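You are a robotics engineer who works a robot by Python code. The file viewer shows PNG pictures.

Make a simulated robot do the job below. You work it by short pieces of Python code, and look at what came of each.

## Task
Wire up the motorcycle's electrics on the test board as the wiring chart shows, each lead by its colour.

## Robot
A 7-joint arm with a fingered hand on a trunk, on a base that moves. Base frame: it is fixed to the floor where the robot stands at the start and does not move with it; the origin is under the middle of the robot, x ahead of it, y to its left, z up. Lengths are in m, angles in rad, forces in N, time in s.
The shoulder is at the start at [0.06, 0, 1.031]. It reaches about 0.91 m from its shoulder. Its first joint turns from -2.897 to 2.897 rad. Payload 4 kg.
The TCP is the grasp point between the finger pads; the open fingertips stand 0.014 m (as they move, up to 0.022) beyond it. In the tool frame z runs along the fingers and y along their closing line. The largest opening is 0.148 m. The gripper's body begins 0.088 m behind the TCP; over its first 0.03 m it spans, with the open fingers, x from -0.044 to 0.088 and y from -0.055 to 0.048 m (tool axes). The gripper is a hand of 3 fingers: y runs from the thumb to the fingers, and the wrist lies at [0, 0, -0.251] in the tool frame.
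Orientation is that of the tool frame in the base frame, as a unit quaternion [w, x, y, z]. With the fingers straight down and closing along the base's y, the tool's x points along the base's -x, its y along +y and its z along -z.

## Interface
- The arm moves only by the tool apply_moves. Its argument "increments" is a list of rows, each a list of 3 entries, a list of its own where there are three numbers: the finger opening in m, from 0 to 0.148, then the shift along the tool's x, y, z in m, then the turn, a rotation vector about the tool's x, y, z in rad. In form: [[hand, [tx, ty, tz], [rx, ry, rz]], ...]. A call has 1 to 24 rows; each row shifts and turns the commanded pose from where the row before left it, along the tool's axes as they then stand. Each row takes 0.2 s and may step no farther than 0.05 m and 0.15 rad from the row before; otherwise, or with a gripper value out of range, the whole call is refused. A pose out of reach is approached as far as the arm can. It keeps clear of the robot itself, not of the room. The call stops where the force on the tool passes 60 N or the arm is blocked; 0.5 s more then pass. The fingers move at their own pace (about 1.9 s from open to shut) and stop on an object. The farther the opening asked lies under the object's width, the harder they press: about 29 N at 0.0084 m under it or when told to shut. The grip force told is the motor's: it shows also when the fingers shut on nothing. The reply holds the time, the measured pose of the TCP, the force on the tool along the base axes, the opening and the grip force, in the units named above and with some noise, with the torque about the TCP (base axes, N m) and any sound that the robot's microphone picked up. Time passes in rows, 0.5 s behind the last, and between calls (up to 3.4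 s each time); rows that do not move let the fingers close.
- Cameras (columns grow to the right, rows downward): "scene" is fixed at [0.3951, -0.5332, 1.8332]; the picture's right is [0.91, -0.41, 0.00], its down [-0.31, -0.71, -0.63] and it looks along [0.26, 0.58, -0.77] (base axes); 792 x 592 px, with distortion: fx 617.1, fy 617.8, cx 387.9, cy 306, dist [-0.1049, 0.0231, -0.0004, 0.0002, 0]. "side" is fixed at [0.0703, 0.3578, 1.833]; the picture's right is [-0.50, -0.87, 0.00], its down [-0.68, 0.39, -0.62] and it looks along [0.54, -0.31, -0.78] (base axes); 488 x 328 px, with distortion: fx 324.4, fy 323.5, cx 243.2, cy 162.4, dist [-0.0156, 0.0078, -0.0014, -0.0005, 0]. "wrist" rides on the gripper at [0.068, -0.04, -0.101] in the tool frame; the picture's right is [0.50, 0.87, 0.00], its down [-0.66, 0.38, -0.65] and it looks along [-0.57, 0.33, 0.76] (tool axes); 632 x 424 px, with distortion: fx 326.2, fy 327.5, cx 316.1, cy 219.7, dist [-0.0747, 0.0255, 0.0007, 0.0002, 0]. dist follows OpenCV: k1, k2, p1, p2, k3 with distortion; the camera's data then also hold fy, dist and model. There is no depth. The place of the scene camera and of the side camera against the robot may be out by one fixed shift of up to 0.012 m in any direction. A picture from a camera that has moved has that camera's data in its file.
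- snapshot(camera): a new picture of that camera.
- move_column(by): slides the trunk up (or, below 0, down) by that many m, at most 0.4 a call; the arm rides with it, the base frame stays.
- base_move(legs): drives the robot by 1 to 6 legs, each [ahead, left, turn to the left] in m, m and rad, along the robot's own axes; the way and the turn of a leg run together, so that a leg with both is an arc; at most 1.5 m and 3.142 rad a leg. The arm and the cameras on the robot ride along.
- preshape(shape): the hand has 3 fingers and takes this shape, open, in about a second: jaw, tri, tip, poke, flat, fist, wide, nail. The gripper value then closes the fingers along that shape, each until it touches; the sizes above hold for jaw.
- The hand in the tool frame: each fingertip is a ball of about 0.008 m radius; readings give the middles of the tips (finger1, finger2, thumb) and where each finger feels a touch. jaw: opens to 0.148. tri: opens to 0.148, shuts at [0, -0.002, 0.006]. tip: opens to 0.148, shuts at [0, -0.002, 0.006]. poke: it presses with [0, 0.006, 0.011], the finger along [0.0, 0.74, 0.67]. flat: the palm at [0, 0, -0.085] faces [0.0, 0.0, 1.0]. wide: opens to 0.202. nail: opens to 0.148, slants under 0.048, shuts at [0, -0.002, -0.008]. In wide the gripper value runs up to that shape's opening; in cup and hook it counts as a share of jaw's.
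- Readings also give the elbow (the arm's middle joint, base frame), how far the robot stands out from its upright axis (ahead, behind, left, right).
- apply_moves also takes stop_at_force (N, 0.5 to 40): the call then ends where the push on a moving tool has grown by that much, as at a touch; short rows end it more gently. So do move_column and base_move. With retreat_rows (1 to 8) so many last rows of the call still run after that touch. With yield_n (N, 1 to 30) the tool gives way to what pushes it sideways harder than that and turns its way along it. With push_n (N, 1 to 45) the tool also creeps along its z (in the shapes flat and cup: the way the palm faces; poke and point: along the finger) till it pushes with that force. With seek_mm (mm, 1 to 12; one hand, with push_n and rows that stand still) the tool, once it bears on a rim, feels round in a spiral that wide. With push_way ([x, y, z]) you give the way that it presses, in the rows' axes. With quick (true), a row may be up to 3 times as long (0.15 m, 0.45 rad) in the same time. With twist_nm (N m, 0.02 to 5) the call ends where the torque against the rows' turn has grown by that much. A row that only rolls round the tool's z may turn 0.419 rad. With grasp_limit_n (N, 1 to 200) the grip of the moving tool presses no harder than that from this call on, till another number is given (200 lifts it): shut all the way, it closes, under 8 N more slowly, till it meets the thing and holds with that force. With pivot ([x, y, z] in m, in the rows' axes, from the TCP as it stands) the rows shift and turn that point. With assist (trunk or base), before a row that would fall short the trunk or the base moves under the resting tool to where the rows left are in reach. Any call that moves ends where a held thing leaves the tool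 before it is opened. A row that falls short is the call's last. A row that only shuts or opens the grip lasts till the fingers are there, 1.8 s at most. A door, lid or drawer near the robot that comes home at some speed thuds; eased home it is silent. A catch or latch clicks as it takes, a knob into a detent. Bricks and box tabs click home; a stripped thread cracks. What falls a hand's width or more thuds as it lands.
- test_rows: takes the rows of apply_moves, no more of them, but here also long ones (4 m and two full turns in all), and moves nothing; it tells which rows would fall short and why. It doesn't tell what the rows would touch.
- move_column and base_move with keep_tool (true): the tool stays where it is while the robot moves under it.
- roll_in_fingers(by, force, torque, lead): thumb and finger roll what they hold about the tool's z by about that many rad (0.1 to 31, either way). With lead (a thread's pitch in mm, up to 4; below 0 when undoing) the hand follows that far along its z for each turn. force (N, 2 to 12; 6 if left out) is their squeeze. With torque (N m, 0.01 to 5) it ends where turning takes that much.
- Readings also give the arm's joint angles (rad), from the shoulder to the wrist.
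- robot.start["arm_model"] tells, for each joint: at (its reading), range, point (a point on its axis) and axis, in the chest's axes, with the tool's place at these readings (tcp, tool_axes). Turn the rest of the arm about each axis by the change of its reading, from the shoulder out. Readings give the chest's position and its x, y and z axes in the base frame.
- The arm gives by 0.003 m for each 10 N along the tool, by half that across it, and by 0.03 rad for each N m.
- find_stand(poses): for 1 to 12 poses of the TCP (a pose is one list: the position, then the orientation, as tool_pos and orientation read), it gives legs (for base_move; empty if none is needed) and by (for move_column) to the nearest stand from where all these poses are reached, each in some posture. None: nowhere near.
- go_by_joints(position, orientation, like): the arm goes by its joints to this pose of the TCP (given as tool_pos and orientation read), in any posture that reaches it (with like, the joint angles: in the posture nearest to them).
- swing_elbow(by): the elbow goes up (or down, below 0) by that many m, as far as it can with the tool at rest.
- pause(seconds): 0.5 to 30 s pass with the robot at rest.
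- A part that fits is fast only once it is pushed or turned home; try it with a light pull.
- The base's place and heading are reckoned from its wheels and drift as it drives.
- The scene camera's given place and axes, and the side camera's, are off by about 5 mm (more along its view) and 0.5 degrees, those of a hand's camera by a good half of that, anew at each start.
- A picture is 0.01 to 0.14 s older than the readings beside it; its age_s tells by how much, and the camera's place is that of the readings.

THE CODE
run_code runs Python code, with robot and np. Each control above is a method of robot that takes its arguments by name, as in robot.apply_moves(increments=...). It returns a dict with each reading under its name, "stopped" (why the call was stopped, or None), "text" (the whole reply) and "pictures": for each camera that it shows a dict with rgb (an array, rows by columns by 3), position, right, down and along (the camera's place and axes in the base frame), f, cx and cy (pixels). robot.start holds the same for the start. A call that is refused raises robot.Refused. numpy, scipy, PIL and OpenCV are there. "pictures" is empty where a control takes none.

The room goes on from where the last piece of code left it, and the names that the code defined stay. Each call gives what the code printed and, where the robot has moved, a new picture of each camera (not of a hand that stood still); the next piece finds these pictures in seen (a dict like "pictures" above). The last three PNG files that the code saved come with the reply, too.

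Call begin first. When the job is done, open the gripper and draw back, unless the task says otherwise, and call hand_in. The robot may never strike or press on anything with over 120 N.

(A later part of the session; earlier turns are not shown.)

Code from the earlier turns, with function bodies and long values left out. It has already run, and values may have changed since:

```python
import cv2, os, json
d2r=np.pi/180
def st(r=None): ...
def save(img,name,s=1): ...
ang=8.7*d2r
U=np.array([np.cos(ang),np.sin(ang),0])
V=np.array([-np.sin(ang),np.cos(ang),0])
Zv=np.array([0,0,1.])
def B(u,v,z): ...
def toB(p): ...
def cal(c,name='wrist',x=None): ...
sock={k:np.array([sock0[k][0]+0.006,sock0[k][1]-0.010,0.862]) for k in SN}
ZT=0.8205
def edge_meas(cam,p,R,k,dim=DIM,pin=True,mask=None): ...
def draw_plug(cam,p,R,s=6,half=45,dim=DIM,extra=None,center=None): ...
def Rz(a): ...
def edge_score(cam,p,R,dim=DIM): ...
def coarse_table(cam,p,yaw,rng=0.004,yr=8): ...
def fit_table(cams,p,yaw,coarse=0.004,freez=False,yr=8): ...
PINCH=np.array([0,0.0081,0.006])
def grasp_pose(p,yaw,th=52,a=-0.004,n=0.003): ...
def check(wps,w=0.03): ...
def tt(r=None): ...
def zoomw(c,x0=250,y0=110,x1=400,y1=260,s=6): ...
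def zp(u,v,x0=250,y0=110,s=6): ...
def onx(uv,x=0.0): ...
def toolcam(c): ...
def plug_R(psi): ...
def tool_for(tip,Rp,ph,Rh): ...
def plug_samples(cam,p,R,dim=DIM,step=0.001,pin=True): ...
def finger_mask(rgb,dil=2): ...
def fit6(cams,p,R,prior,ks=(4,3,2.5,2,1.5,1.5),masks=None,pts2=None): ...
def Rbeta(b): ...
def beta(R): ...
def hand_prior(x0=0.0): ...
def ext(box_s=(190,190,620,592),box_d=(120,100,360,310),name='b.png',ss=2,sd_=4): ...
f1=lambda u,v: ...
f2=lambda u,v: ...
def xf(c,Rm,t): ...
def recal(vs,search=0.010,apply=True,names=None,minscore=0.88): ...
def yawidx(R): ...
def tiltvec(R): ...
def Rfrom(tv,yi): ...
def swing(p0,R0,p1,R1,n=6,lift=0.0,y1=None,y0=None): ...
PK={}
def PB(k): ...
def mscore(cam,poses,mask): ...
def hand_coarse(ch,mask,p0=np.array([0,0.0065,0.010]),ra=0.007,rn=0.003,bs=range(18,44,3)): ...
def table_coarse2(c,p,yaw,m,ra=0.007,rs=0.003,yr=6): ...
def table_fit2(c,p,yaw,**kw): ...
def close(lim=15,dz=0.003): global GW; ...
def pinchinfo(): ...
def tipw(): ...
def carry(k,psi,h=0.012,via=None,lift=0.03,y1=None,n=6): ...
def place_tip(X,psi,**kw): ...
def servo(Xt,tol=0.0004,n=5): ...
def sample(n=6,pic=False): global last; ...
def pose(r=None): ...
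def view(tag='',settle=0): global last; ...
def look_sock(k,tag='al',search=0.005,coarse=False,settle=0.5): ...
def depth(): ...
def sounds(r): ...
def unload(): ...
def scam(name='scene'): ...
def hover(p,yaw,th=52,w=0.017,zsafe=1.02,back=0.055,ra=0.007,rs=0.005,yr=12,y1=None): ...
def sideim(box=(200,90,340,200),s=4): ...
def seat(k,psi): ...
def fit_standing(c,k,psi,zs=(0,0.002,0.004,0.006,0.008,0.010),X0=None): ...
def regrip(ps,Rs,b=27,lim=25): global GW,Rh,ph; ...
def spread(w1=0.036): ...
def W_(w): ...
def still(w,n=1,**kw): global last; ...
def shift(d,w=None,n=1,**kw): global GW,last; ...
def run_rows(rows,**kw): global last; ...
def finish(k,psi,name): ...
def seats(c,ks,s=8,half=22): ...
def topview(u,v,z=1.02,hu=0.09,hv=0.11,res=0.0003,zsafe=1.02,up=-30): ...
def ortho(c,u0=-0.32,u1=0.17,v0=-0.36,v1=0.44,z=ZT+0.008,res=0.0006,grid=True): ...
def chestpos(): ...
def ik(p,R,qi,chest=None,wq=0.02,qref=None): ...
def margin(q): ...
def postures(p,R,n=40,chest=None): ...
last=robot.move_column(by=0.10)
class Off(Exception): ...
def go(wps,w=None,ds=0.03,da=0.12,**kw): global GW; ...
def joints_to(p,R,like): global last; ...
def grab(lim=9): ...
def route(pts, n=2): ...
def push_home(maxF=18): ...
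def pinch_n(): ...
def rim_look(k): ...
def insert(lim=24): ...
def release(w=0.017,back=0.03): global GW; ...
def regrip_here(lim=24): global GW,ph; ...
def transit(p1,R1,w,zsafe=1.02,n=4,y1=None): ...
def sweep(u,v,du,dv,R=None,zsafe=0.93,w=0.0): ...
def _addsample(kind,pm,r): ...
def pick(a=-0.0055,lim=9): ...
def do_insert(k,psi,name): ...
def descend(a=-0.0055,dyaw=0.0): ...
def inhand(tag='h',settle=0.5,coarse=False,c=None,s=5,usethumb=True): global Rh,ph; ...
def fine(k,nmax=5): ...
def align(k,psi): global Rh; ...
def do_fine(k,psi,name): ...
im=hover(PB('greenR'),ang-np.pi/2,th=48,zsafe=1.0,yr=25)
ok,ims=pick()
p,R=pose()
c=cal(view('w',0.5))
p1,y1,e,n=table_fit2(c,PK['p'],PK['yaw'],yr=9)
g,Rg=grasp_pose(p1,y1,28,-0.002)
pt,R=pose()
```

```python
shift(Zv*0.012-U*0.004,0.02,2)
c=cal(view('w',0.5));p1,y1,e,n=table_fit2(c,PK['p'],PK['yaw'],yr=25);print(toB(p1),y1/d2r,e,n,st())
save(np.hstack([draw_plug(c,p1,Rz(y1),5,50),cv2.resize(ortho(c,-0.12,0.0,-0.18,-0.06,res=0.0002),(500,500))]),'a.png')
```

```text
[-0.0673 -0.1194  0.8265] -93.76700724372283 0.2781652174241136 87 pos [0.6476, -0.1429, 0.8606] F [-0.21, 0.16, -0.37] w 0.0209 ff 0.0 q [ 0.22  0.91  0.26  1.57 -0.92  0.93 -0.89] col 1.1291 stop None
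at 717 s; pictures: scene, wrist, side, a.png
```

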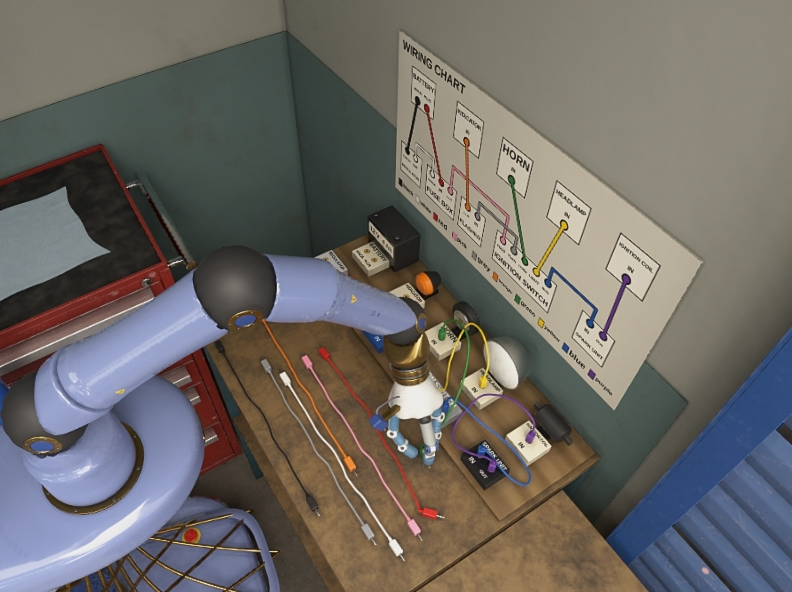

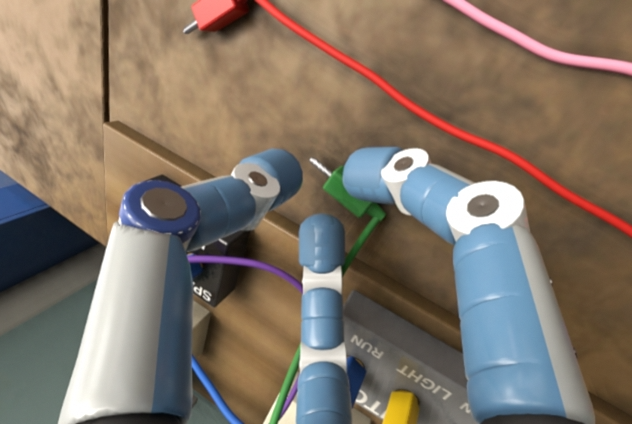

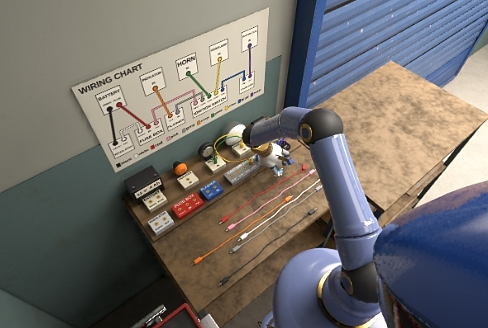

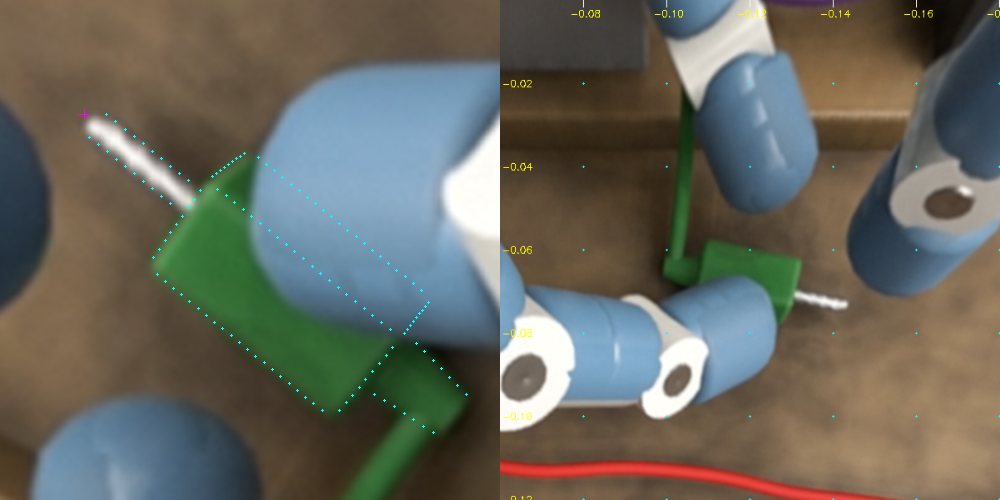

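```python
pg,yg=p1.copy(),y1
g,Rg=grasp_pose(pg,yg+np.pi,30,-0.002)
p,R=pose();print(yawidx(R),yawidx(Rg))
shift(Zv*0.03-U*0.03,0.02,3)
p,R=pose()
wps=[(p+Zv*0.04-U*0.03,R)]+swing(p+Zv*0.04-U*0.03,R,g+Zv*0.07-U*0.06,Rg,6)+[(g+Zv*0.04,Rg),(g,Rg)]
print(check(wps,0.02))
```

```text
176.07565222859682 -3.76700724372283
every row is in reach
fingertips at the last pose, as now bent (base frame): [[0.668, -0.144, 0.829], [0.636, -0.142, 0.829], [0.653, -0.12, 0.843]]
at 718 s; pictures: scene, wrist, side
```

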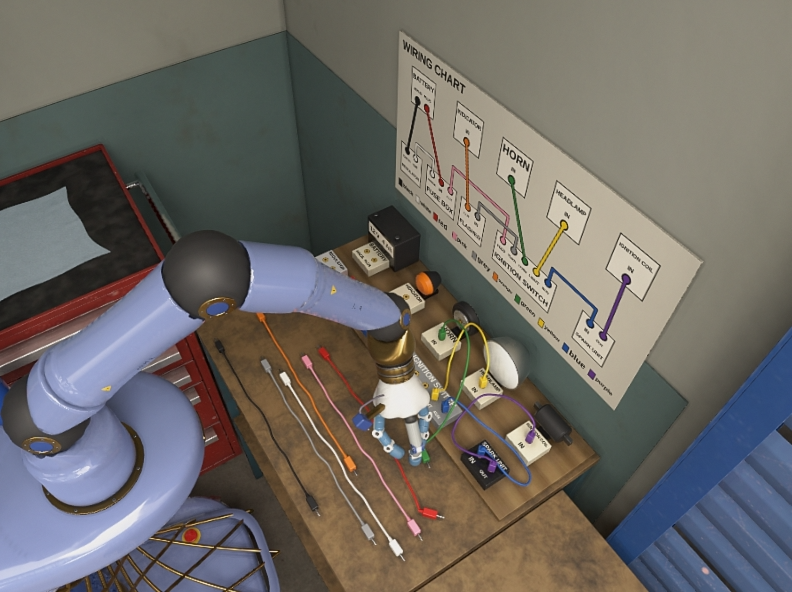

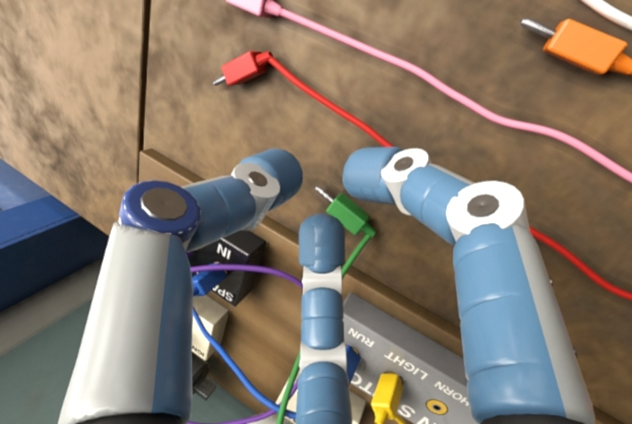

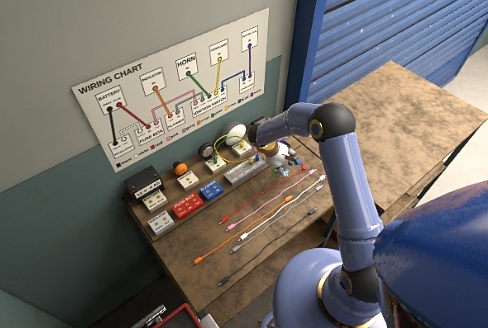

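```python
go(wps[:-2],0.019,0.04,0.14);go([(g+Zv*0.03-U*0.0,Rg)],0.019,ds=0.015,stop_at_force=3);print(st(),tt())
c=cal(view('w',0.5));p1,y1,e,n=table_fit2(c,pg,yg,yr=15);print(toB(p1),y1/d2r,e,n)
save(draw_plug(c,p1,Rz(y1),5,50),'a.png')
```

```text
pos [0.6529, -0.1398, 0.8684] F [0.0, 0.1, 0.4] w 0.0200 ff 0.1 q [0.53 1.02 0.1  1.29 0.44 1.1  0.9 ] col 1.1292 stop None tips [[0.0148, 0.0096, 0.0062], [-0.0153, 0.009, 0.0056], [0.0001, -0.0166, 0.0051]] touch None
[-0.067  -0.1207  0.8265] -93.63606182048295 0.2030396616029519 56
at 728 s; pictures: scene, wrist, side, a.png
```

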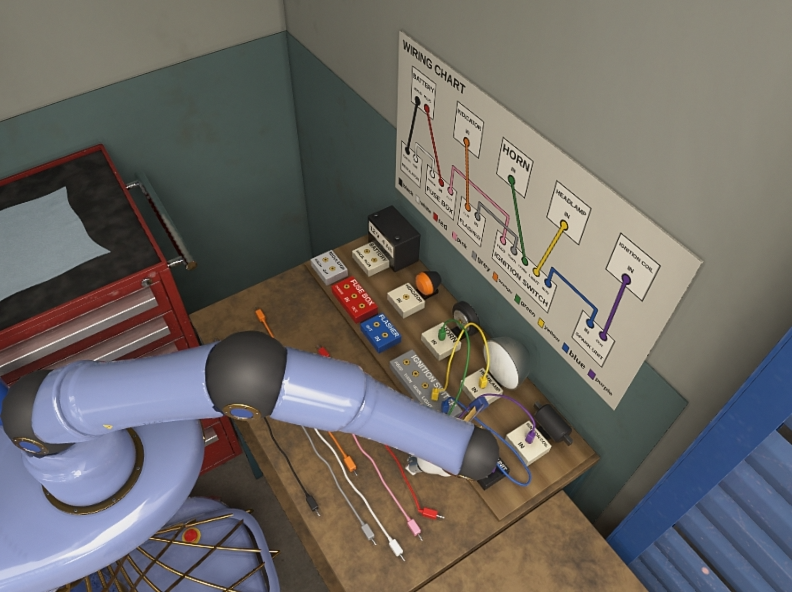

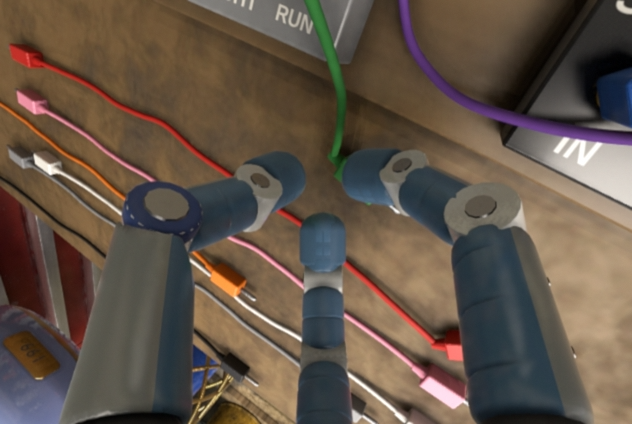

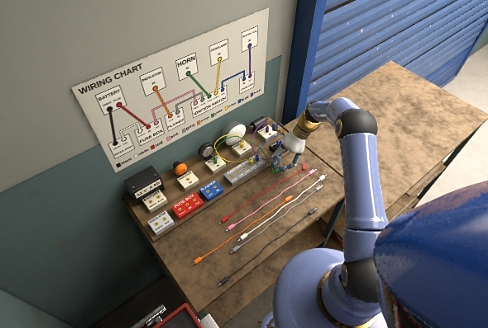

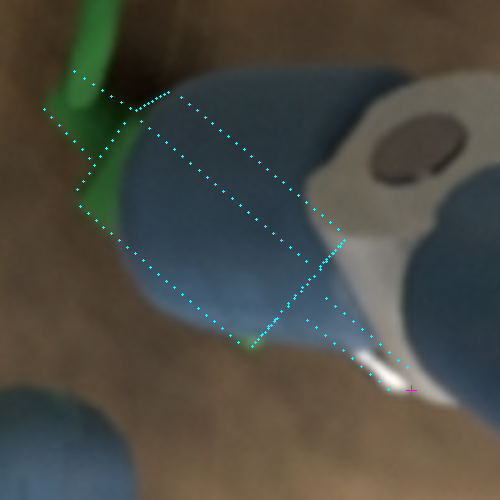

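```python
def repose(p,yaw,pn,yn,th=30,rev=True,a=-0.002,w=0.019):
    off=np.pi if rev else 0
    g,Rg=grasp_pose(p,yaw+off,th,a)
    go([(g+Zv*0.010,Rg)],w,ds=0.008,stop_at_force=3)
    if last['stopped']: print(st(),tt());return False
    shift(-Zv*0.013,w,8,stop_at_force=2)
    pt,R=pose();e=Rz(yaw).T@(pt+R@PINCH-p);print('pinch',e*1000,st(),tt())
    if e[2]>0.0052: return False
    close(9);z0=pose()[0][2]
    g2,R2=grasp_pose(pn,yn+off,th,a);g2[2]=z0
    shift(Zv*0.005,0.0,1)
    go([(g2+Zv*0.005,R2)],0.0,ds=0.008,da=0.08,stop_at_force=4);print(st(),tt())
    shift(-Zv*0.007,0.0,4,stop_at_force=1.8)
    still(0.02,3);shift(Zv*0.03,0.02,3);print(st());return True
pn=B(-0.084,-0.122,ZT+0.006);yn=-75*d2r
print(repose(p1,y1,pn,yn))
c=cal(view('w',0.5));p1,y1,e,n=table_fit2(c,pn,yn,yr=20);print(toB(p1),y1/d2r,e,n)
save(draw_plug(c,p1,Rz(y1),5,50),'a.png')
```

```text
pinch [2.5205 0.5483 3.2749] pos [0.6541, -0.1392, 0.8384] F [0.1, 0.8, 0.3] w 0.0201 ff 0.0 q [0.53 1.07 0.1  1.28 0.45 1.05 0.88] col 1.1292 stop stopped in row 8: the force on the tool changed by as much as was asked; the commanded pose now lies on the row's line, as far along as the tool got tips [[0.015, 0.008, 0.0052], [-0.0153, 0.009, 0.0056], [0.0001, -0.0166, 0.0051]] touch [[0.0112, 0.012, 0.0141], [-0.0118, 0.0115, 0.0151], None]
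pos [0.6526, -0.14, 0.8366] F [0.72, -0.37, 1.97] w 0.0165 ff 8.8 q [0.53 1.08 0.1  1.28 0.45 1.05 0.88] col 1.1292 stop None tips [[0.0107, 0.0035, 0.0045], [-0.0117, 0.0049, 0.0035], [-0.0001, -0.0086, 0.0018]] touch [[0.0054, 0.0041, 0.0041], [-0.006, 0.0051, 0.0041], [0.0002, -0.0052, 0.0077]]
pos [0.6352, -0.144, 0.841] F [0.5, -0.9, 0.0] w 0.0167 ff 8.9 q [0.51 1.13 0.1  1.15 0.31 1.24 0.7 ] col 1.1292 stop None tips [[0.0115, 0.0041, 0.0042], [-0.0124, 0.0035, 0.0039], [-0.0001, -0.0086, 0.0018]] touch [[0.0058, 0.0045, 0.0037], [-0.0056, 0.0046, 0.0038], [0.002, -0.0074, 0.0095]]
pos [0.6358, -0.142, 0.8659] F [0.2, 0.5, 0.3] w 0.0194 ff 0.0 q [0.51 1.08 0.1  1.17 0.32 1.26 0.71] col 1.1292 stop None
True
[-0.0851 -0.1261  0.8265] -68.43484417272454 0.29318794248206503 46
at 740 s; pictures: scene, wrist, side, a.png
```

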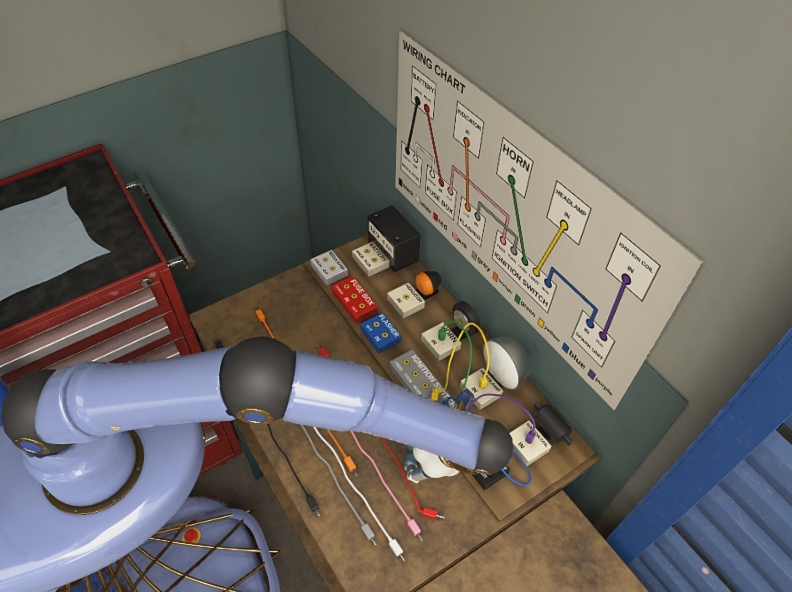

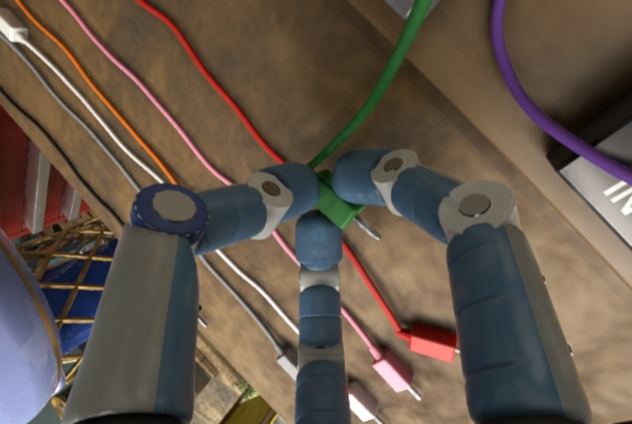

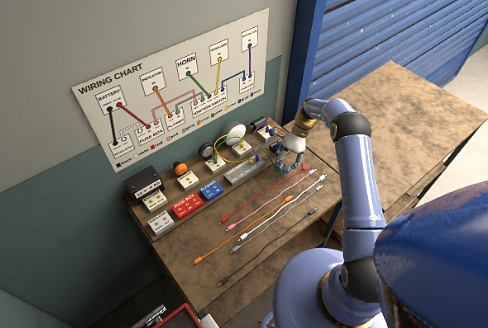

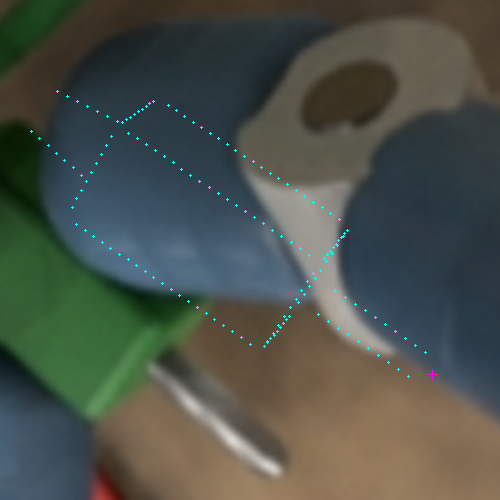

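```python
print(st(),tt())
shift(-Zv*0.022,0.02,6,stop_at_force=2);shift(-Zv*0.008,0.02,5,stop_at_force=1.8);print(st(),tt())
still(0.028,3);GW=0.028;print(st(),tt())
shift(Zv*0.004,0.028,1);print(st(),tt())
c=cal(view('w',0.5));save(np.array(c['rgb']),'a.png')
```

```text
pos [0.6358, -0.1419, 0.8656] F [0.23, -0.29, 0.26] w 0.0194 ff 0.1 q [0.51 1.08 0.1  1.17 0.32 1.27 0.71] col 1.1292 stop None tips [[0.0135, 0.005, 0.0038], [-0.0141, 0.0058, 0.0041], [-0.0003, -0.011, 0.0022]] touch None
pos [0.6346, -0.1425, 0.8363] F [0.3, -0.5, 1.0] w 0.0198 ff 0.0 q [0.51 1.14 0.1  1.15 0.32 1.23 0.7 ] col 1.1292 stop None tips [[0.0135, 0.005, 0.0038], [-0.0141, 0.0058, 0.0041], [-0.0003, -0.011, 0.0022]] touch [[0.006, 0.0045, 0.0036], None, None]
pos [0.6347, -0.1425, 0.8363] F [0.1, 0.38, 0.39] w 0.0269 ff 0.0 q [0.51 1.14 0.1  1.15 0.32 1.23 0.7 ] col 1.1292 stop None tips [[0.0154, 0.0068, 0.0036], [-0.0166, 0.0084, 0.0043], [-0.0001, -0.0151, 0.0033]] touch [[0.0114, 0.0086, 0.0124], [-0.0128, 0.0099, 0.0127], None]
pos [0.6348, -0.144, 0.8397] F [1.0, -0.4, 0.1] w 0.0273 ff 0.0 q [0.51 1.13 0.1  1.15 0.32 1.23 0.7 ] col 1.1292 stop None tips [[0.0182, 0.01, 0.0045], [-0.0179, 0.0092, 0.005], [-0.0007, -0.0165, 0.0035]] touch None
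at 746 s; pictures: scene, wrist, side, a.png
```

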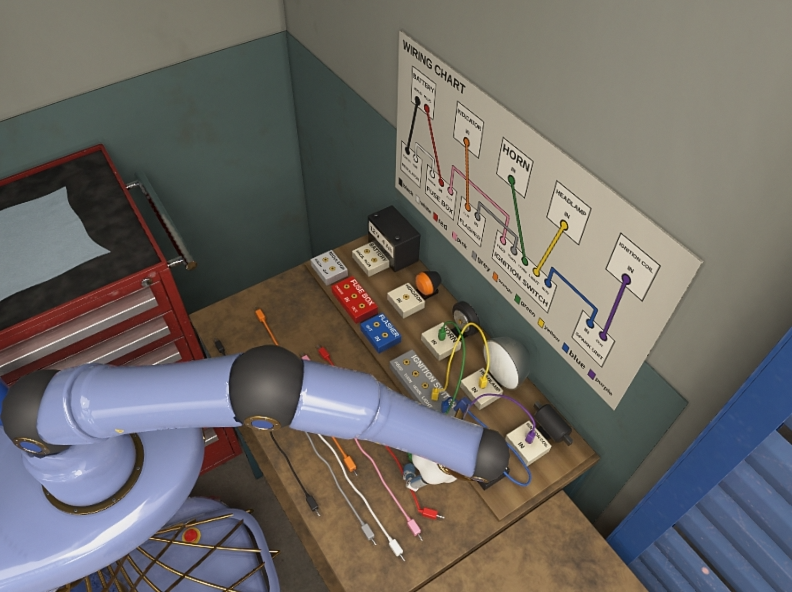

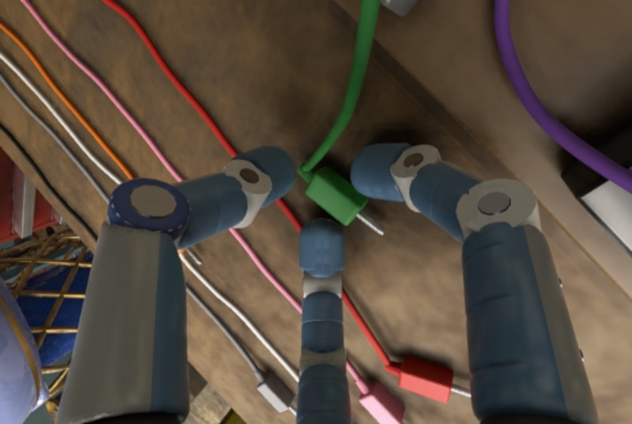

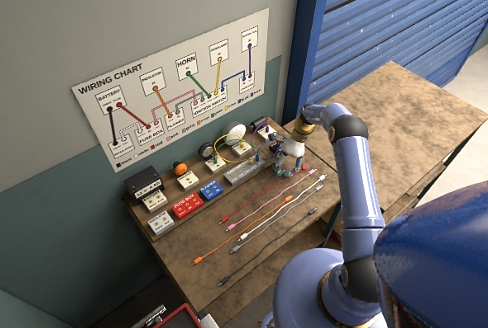

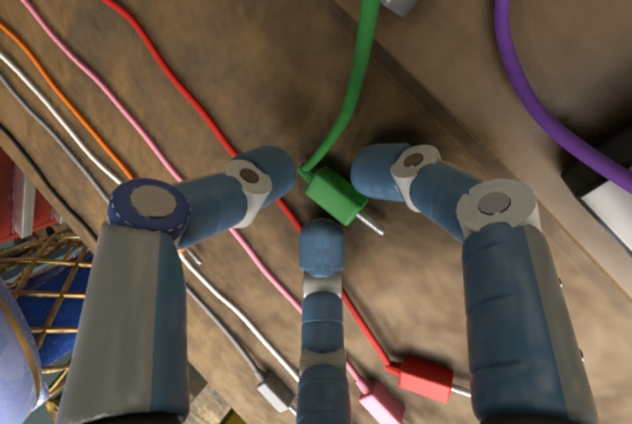

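```python
p1,y1,e,n=table_fit2(c,pn,yn,yr=20);print(toB(p1),y1/d2r,e,n)
shift(Zv*0.03,0.028,3);shift(Zv*0.03-U*0.04,0.06,3);print(st(),tt())
im=hover(p1,y1,th=49,zsafe=0.97,yr=15);print(tt())
save(im,'a.png')
```

```text
[-0.0848 -0.1198  0.8265] -72.91369909745313 0.3699002916420247 141
pos [0.5963, -0.1489, 0.9003] F [0.2, 1.1, -0.6] w 0.0599 ff 0.1 q [0.56 0.92 0.1  1.38 0.32 1.23 0.66] col 1.1292 stop None tips [[0.0326, 0.0194, 0.0056], [-0.0326, 0.019, 0.0059], [-0.0002, -0.0375, 0.0057]] touch None
pos [0.6222, -0.1001, 0.8748] F [0.05, 0.13, -0.04] w 0.0162 ff 0.1 q [-0.14  0.85  0.06  1.89 -1.36  0.92 -0.52] col 1.1295 stop None
fit [-0.0862 -0.1163  0.8265] yaw -72.2 e 0.24 n 117 shift [-1.8427  3.198  -0.0085]
tips [[0.0149, 0.008, 0.0058], [-0.0134, 0.0078, 0.0074], [0.0, -0.0169, 0.007]] touch None
at 756 s; pictures: scene, wrist, side, a.png
```

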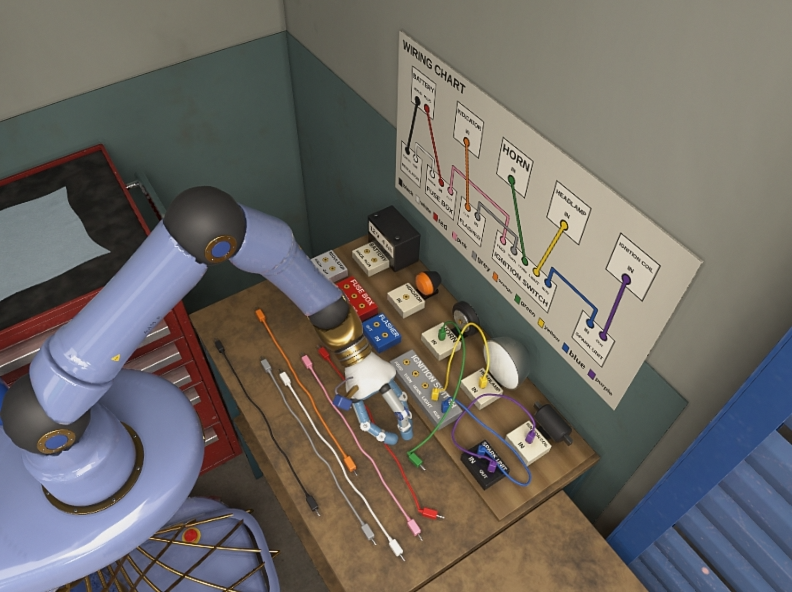

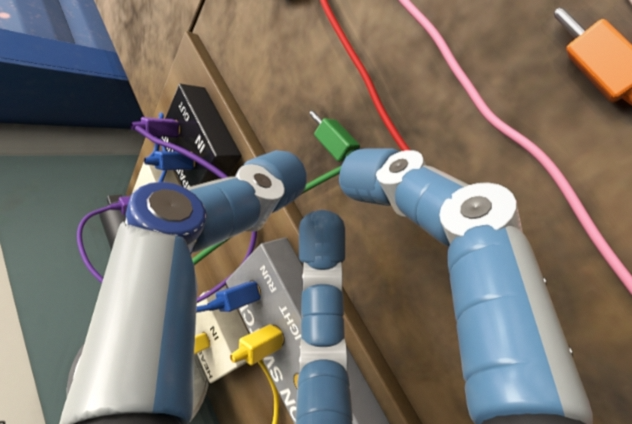

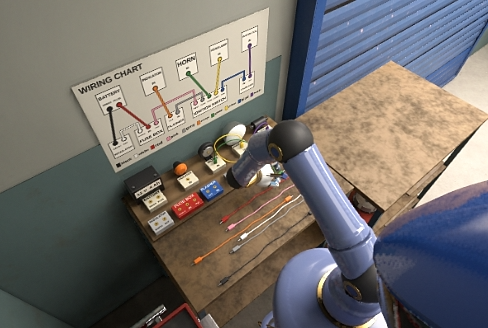

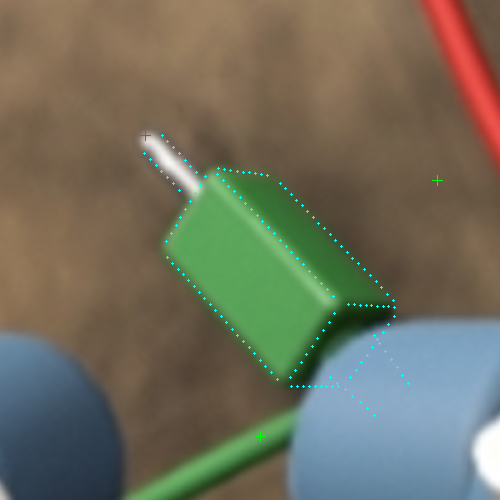

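```python
ok,ims=pick();print(ok,tt())
save(np.hstack([cv2.resize(i,(400,400)) for i in ims]),'a.png')
```

```text
refit shift(plug frame) [ 1.333  -0.0866 -0.0037] yaw -73.0 e 0.23 n 88
pos [0.633, -0.1362, 0.8388] F [-0.4, -0.7, 1.6] w 0.0161 ff 0.0 q [-0.09  0.95  0.02  1.84 -1.46  0.86 -0.46] col 1.1298 stop stopped in row 8: the force on the tool changed by as much as was asked; the commanded pose now lies on the row's line, as far along as the tool got tips [[0.0149, 0.008, 0.0058], [-0.0145, 0.0071, 0.0064], [0.0, -0.0169, 0.007]] touch [[0.0136, 0.0134, 0.0092], None, None]
pinch in plug frame [-6.3043 -0.3483  1.6504]
pos [0.6337, -0.136, 0.8354] F [0.05, -0.03, 5.09] w 0.0037 ff 8.5 q [-0.09  0.96  0.02  1.83 -1.46  0.86 -0.46] col 1.1298 stop None tips [[0.0112, 0.0033, 0.0058], [-0.0119, 0.004, 0.0056], [0.0, -0.0055, 0.0057]] touch [[0.0061, 0.005, 0.0045], [-0.0062, 0.003, 0.0059], [-0.0002, -0.0019, 0.0086]]
pos [0.6325, -0.1362, 0.8643] F [-1.3, 0.1, -1.0] w 0.0037 ff 9.0 q [-0.09  0.88  0.03  1.87 -1.43  0.87 -0.52] col 1.1298 stop None
inhand [-0.0007  0.0049  0.0121] beta 41.4 [-0.0079  0.0472] e 0.30 n 53 thumb n 12.0 True tipB [-0.0814 -0.1436  0.8533] axis [ 0.1569 -0.9876]
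pinch a,s,n [-4.4709  0.1459  4.2584] thumb [ 0.843  -0.3313 11.9963]
True tips [[0.0106, 0.0052, 0.0066], [-0.0118, 0.0042, 0.0052], [0.0002, -0.0046, 0.0048]] touch [[0.0061, 0.0052, 0.0049], [-0.0056, 0.0047, 0.0059], [-0.0002, 0.0002, 0.0084]]
at 766 s; pictures: scene, wrist, side, a.png
```

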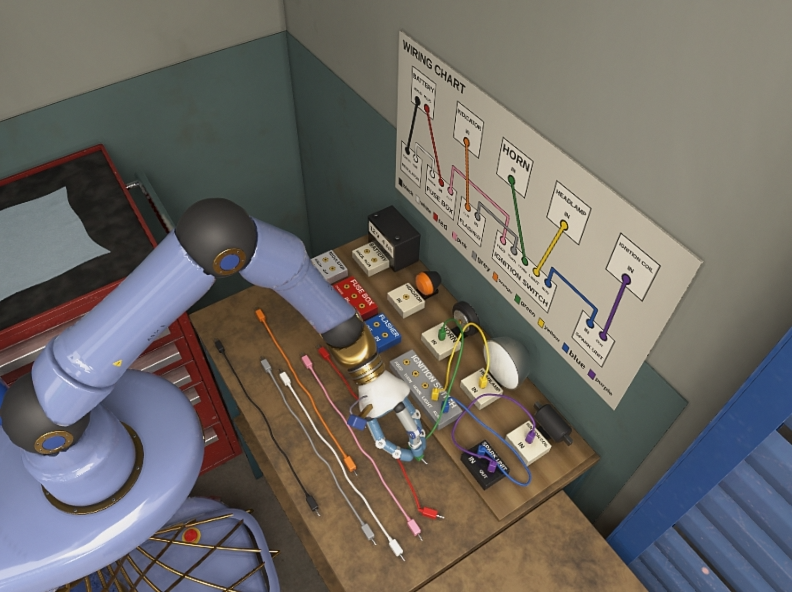

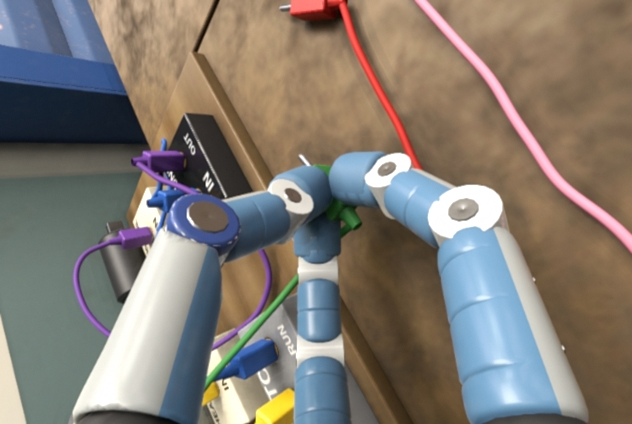

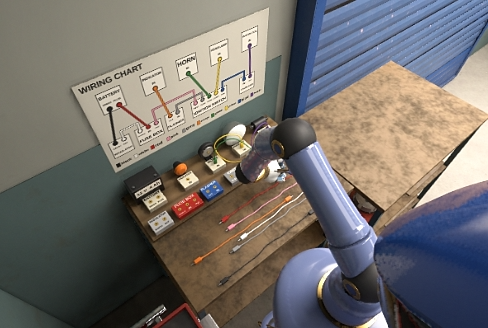

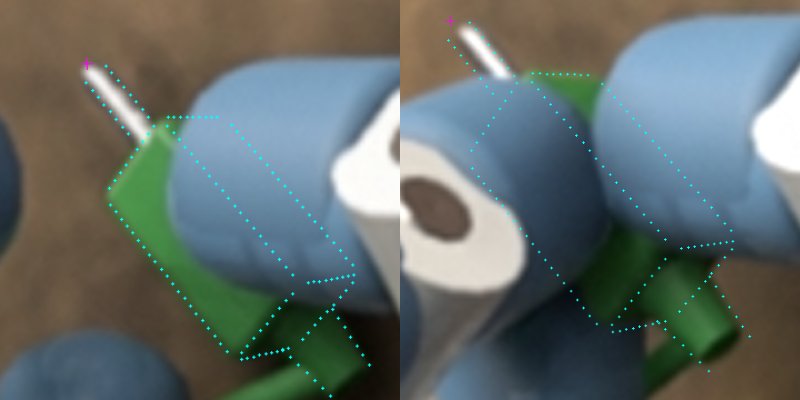

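```python
Rh=Rbeta(37)
ok=route([(B(-0.08,-0.125,0.885),70,0.55),(B(-0.055,-0.065,0.90),12,1),(sock['sw_horn']+Zv*0.045,-36,1)],n=3)
print(ok,tt())
c,im=inhand(coarse=True);pinchinfo();save(im,'a.png')
```

```text
pos [0.7019, -0.0179, 0.9312] F [0.3, -0.5, 0.0] w 0.0023 ff 9.2 q [-0.87  0.91 -0.94  1.88  0.82  0.24  0.18] col 1.1298 stop None
True tips [[0.0118, 0.0048, 0.0051], [-0.0109, 0.003, 0.0061], [0.0009, -0.0015, 0.0042]] touch [[0.0054, 0.003, 0.006], [-0.0052, 0.0032, 0.0062], [-0.0004, 0.0033, 0.0064]]
inhand [0.0001 0.0064 0.012 ] beta 27.4 [-0.0152  0.0262] e 0.32 n 70 thumb n 10.6 True tipB [ 0.0114 -0.0183  0.9004] axis [ 0.1076 -0.1325]
pinch a,s,n [-4.5125 -0.1331  5.1284] thumb [-3.2757 -0.4592 10.5769]
at 774 s; pictures: scene, wrist, side, a.png
```

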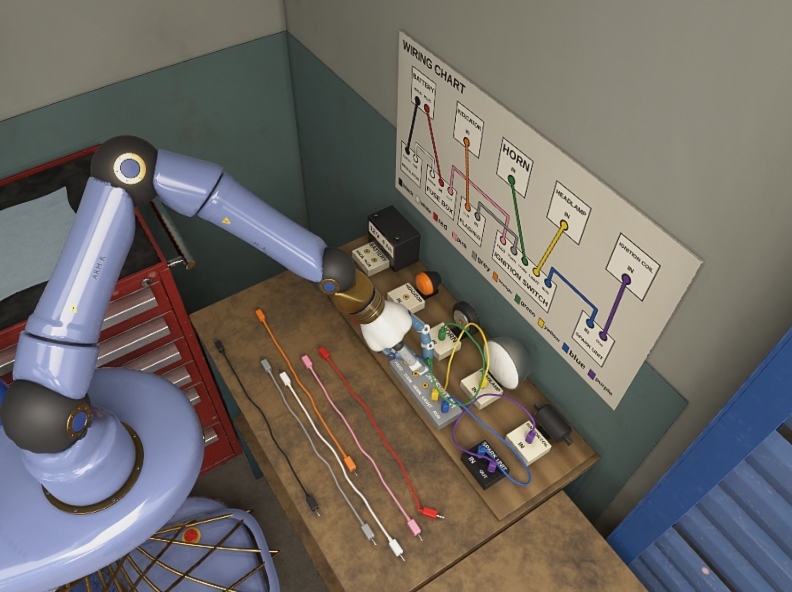

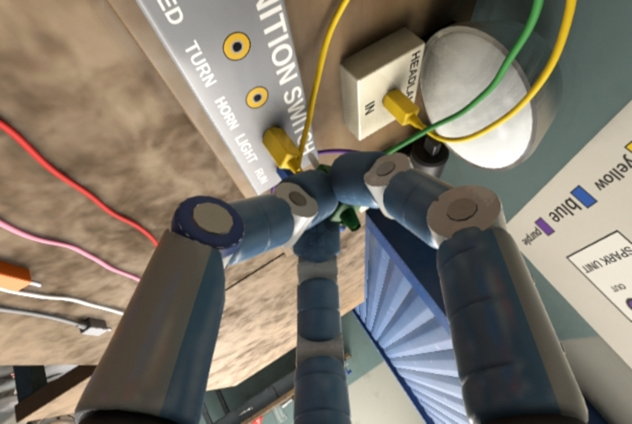

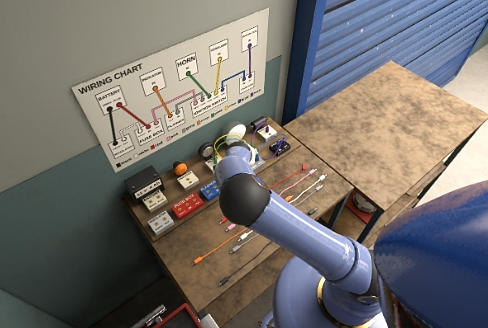

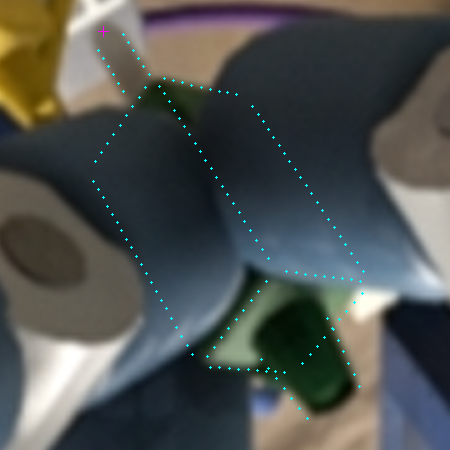

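```python
do_insert('sw_horn',-36,'green')
```

```text
inhand [0.0001 0.0064 0.012 ] beta 27.4 [-0.0158  0.0274] e 0.32 n 69 thumb n 10.6 True tipB [ 0.0115 -0.0183  0.9003] axis [ 0.1074 -0.1331]
inhand [0.     0.0067 0.0123] beta 26.1 [-0.0149  0.0021] e 0.30 n 66 thumb n 10.9 True tipB [ 0.0078 -0.0146  0.8639] axis [ 0.0176 -0.0176]
   socket seen at offset [ 0.2 -0.2] score 0.98 tip-socket (u,v,z) mm [ 1.0251  0.1725 10.2003] 5
inhand [-0.0002  0.0068  0.0127] beta 26.5 [-0.0191  0.0101] e 0.27 n 64 thumb n 11.2 True tipB [ 0.0072 -0.0154  0.8592] axis [ 0.01  -0.015]
   socket seen at offset [ 0.6 -1.2] score 0.96 tip-socket (u,v,z) mm [0.0892 0.3175 5.5005] 7
inhand [-0.0002  0.0068  0.0129] beta 26.9 [-0.0148 -0.    ] e 0.26 n 65 thumb n 11.3 True tipB [ 0.0079 -0.0154  0.8576] axis [ 0.0078 -0.0078]
   socket seen at offset [ 1.4 -1.8] score 0.95 tip-socket (u,v,z) mm [-0.0391  0.9525  3.9041] 9
inhand [-0.0001  0.0067  0.0126] beta 26.7 [-0.0163  0.0096] e 0.25 n 65 thumb n 11.1 True tipB [ 0.0071 -0.0158  0.8572] axis [ 0.0102 -0.0116]
   socket seen at offset [ 1.  -1.4] score 0.94 tip-socket (u,v,z) mm [-0.4177  0.1418  3.5538] 11
pinch a,s,n [-5.001  -0.4249  5.6451] thumb [-3.8311 -0.8414 11.1022]
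enter [-0.2, 0.8, 2.6] depth 2.4 None
  lip [-0.2, 1.0, 4.8] depth 3.7
   [0.0, 0.7, 2.5] 0.0027 depth 6.5
   [-0.9, 1.5, 5.3] 0.0027 depth 7.5
   [-1.0, 2.9, 7.2] 0.0032 depth 8.5
regrip open [0.1, 0.4, 0.2] None
regrip closed [-2.2, 1.1, -1.4] 0.0042 tips [[0.0123, 0.0059, 0.0046], [-0.0108, 0.0051, 0.0051], [-0.0003, -0.0051, 0.0049]] touch [[0.0069, 0.006, 0.0047], [-0.0047, 0.0053, 0.005], [-0.0001, -0.0001, 0.0079]]
   [-1.0, 0.3, 2.9] 0.0049 depth 10.4 [] 
   [-2.4, 0.1, 6.6] 0.0049 depth 11.1 [] 
   [-1.7, 2.3, 8.3] 0.0049 depth 12.0 [] 
   [-1.6, 0.4, 7.4] 0.0048 depth 15.1 [] 
   [-3.7, 1.5, 10.4] 0.004 depth 17.1 ['heard: snap'] 
  home [-2.2, 2.4, 12.2] depth 18.2 []
pull [-0.8, 1.7, 0.1] depth 17.4 []
open [0.0, -0.6, -1.5] 0.0149 [[0.0065, 0.0064, 0.0061], None, None] []
clear [-0.2, 0.3, -0.6] None
seated plug offset [ 0.9052 -0.9811 12.0256] e 0.41 n 130
at 801 s; pictures: scene, wrist, side, a.png
```

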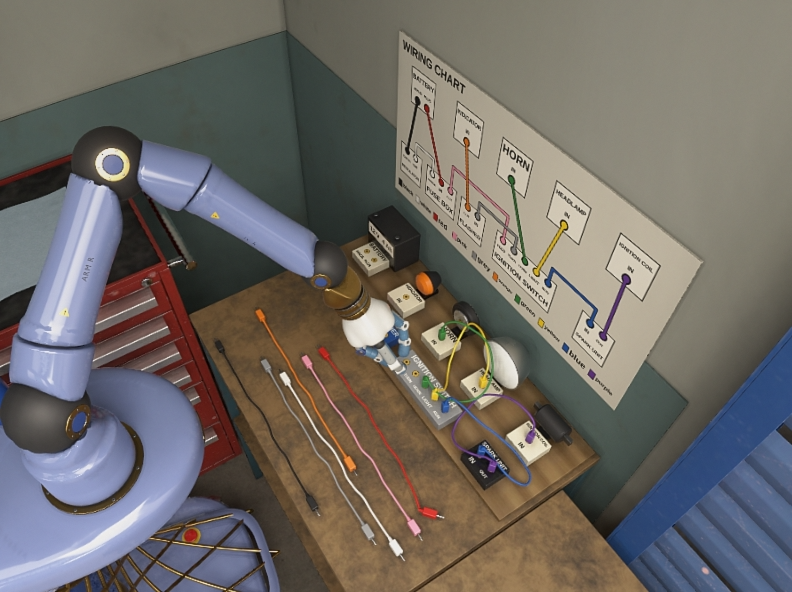

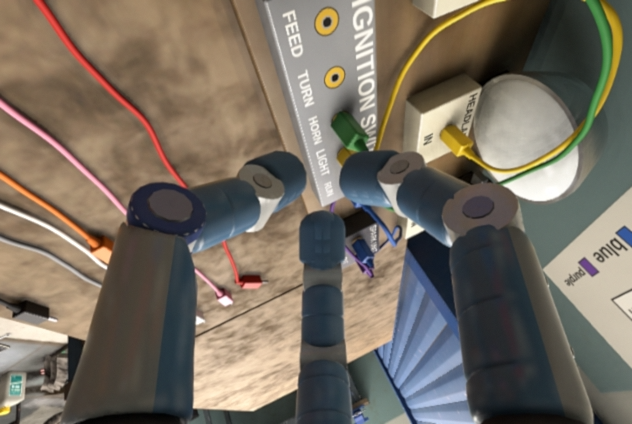

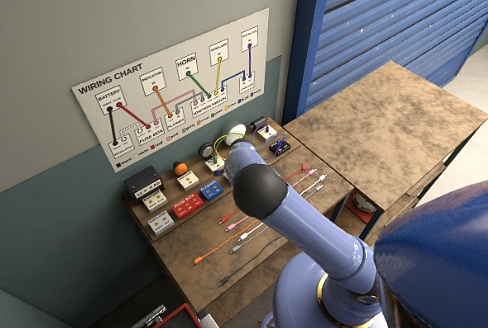

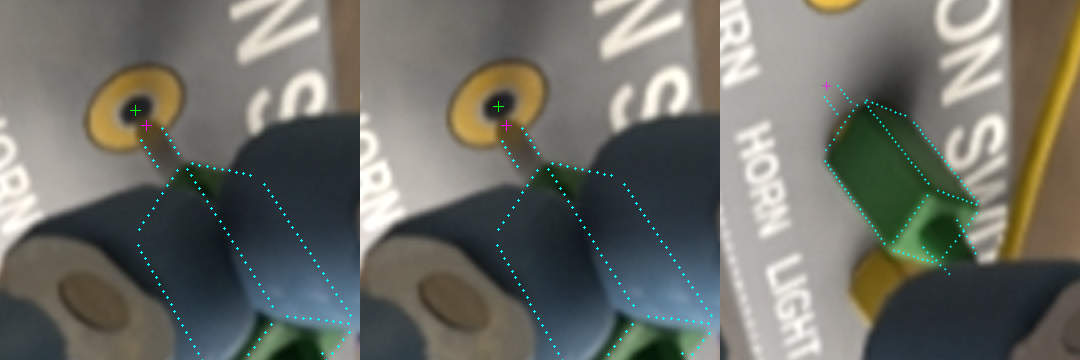

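```python
p,R=pose();go([(p-U*0.05+Zv*0.04,R)],0.017,stop_at_force=5);print(st())
im=hover(PB('greyL'),ang+np.pi/2,th=49,zsafe=0.97)
if im is not None:
    c=cal(view('w',0));save(np.hstack([im,cv2.resize(ortho(c,-0.29,-0.13,0.11,0.27,res=0.0003),(500,500))]),'a.png')
```

```text
pos [0.6127, -0.002, 0.9731] F [0.3, 0.5, -0.8] w 0.0171 ff 0.1 q [-1.02  0.63 -1.05  2.12  0.66  0.36  0.18] col 1.1289 stop None
pos [0.4597, 0.1127, 0.8749] F [-0.56, 0.32, 0.1] w 0.0171 ff 0.0 q [-0.32  0.87 -0.58  2.19  1.34  1.31  0.08] col 1.1287 stop None
fit [-0.2185  0.2018  0.8265] yaw 97.5 e 0.23 n 132 shift [ 1.4651 -2.818   0.0062]
at 808 s; pictures: scene, wrist, side, a.png
```

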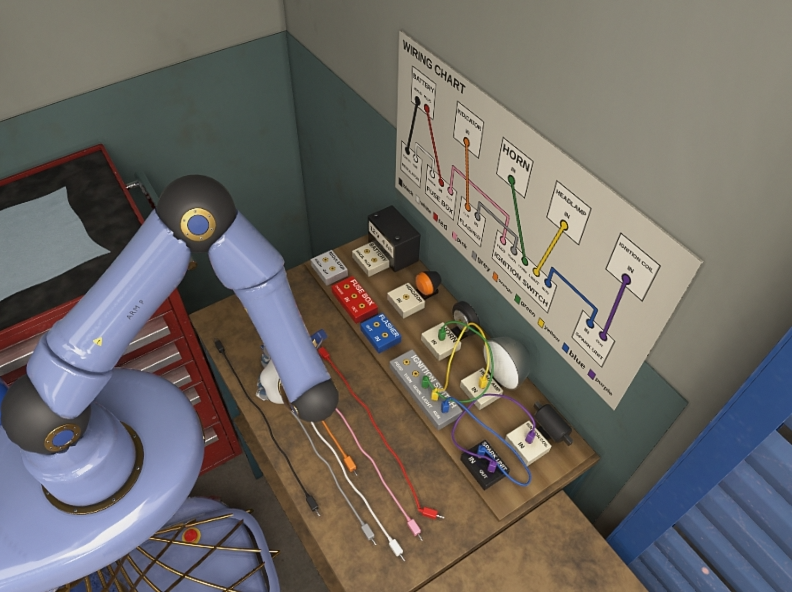

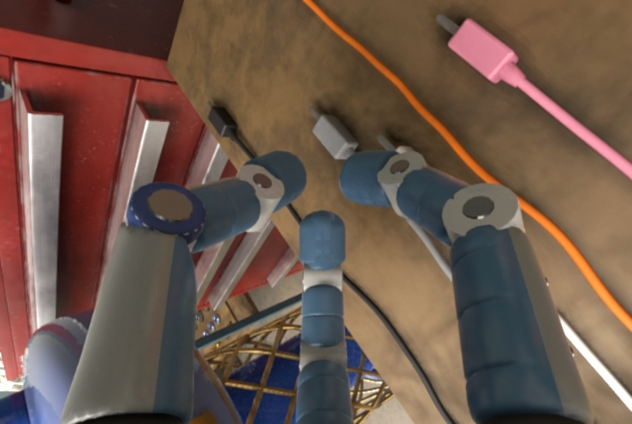

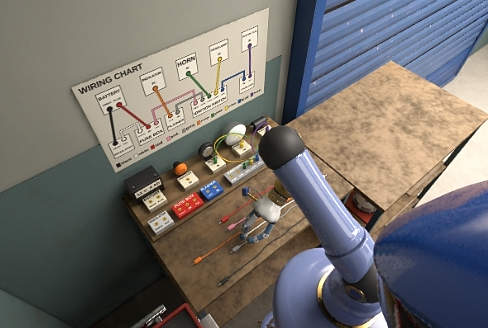

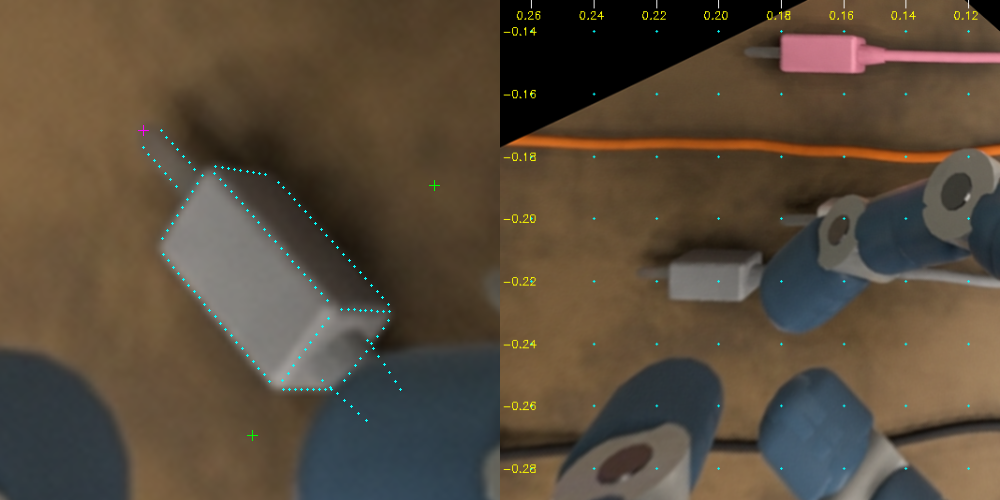

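```python
def repose(p,yaw,pn,yn,th=30,rev=True,a=-0.002,w=0.018,lift=0.005):
    global GW
    off=np.pi if rev else 0
    g,Rg=grasp_pose(p,yaw+off,th,a)
    go([(g+Zv*0.022,Rg)],w,ds=0.015,da=0.1)
    go([(g+Zv*0.010,Rg)],w,ds=0.008,stop_at_force=3)
    if last['stopped']: print(st(),tt());return False
    shift(-Zv*0.013,w,8,stop_at_force=2)
    pt,R=pose();e=Rz(yaw).T@(pt+R@PINCH-p);print('pinch',e*1000,st(),tt())
    if e[2]>0.0052: return False
    close(9);z0=pose()[0][2]
    g2,R2=grasp_pose(pn,yn+off,th,a);g2[2]=z0
    shift(Zv*lift,0.0,1)
    go([(g2+Zv*lift,R2)],0.0,ds=0.008,da=0.08,stop_at_force=4);print(st(),tt())
    shift(-Zv*(lift+0.001),0.0,4,stop_at_force=1.8)
    shift(Zv*0.001,0.03,1);still(0.03,3);shift(Zv*0.03,0.03,3);still(0.05,2);GW=0.05;print(st(),tt());return True
pn=PK['p']+V*0.025;yn=PK['yaw']
if repose(PK['p'],PK['yaw'],pn,yn,th=31,rev=False,a=0.0):
    im=hover(pn,yn,th=49,zsafe=0.87);save(im,'a.png')
```

```text
pinch [0.207  0.1686 3.0319] pos [0.4531, 0.1583, 0.8393] F [-0.1, 0.7, 1.1] w 0.0169 ff 0.0 q [-0.62  0.79 -0.57  2.28  1.51  0.94  0.21] col 1.1288 stop stopped in row 8: the force on the tool changed by as much as was asked; the commanded pose now lies on the row's line, as far along as the tool got tips [[0.0149, 0.0087, 0.0054], [-0.0146, 0.0082, 0.0062], [0.0003, -0.0167, 0.0062]] touch [None, [-0.0101, 0.0108, 0.0144], None]
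pos [0.4546, 0.1568, 0.8368] F [-0.18, -0.01, 1.87] w 0.0137 ff 9.0 q [-0.62  0.8  -0.57  2.28  1.52  0.94  0.2 ] col 1.1288 stop None tips [[0.0109, 0.0052, 0.0044], [-0.0115, 0.0044, 0.0036], [-0.0002, -0.0084, 0.004]] touch [[0.006, 0.0048, 0.0035], [-0.005, 0.0053, 0.0034], [0.0003, -0.0036, 0.0084]]
pos [0.4499, 0.1831, 0.8425] F [0.4, 0.1, 0.0] w 0.0148 ff 8.8 q [-0.67  0.77 -0.54  2.28  1.52  0.91  0.27] col 1.1288 stop None tips [[0.012, 0.0056, 0.0042], [-0.0115, 0.0044, 0.0036], [0.0001, -0.0081, 0.0039]] touch [[0.0052, 0.0058, 0.0041], [-0.0064, 0.005, 0.0042], [0.0003, -0.0057, 0.0089]]
pos [0.4492, 0.1839, 0.8686] F [-0.34, -0.06, -0.06] w 0.0504 ff 0.0 q [-0.69  0.69 -0.57  2.3   1.44  0.9   0.35] col 1.1288 stop None tips [[0.0285, 0.0171, 0.0065], [-0.0278, 0.0167, 0.0054], [0.0008, -0.0328, 0.0059]] touch None
pos [0.4564, 0.1347, 0.8753] F [0.11, -0.02, 0.22] w 0.0162 ff 0.0 q [-0.34  0.84 -0.53  2.22  1.38  1.26  0.1 ] col 1.1288 stop None
fit [-0.2183  0.2291  0.8265] yaw 97.6 e 0.25 n 133 shift [-0.1126  2.2976  0.0077]
at 824 s; pictures: scene, wrist, side, a.png
```

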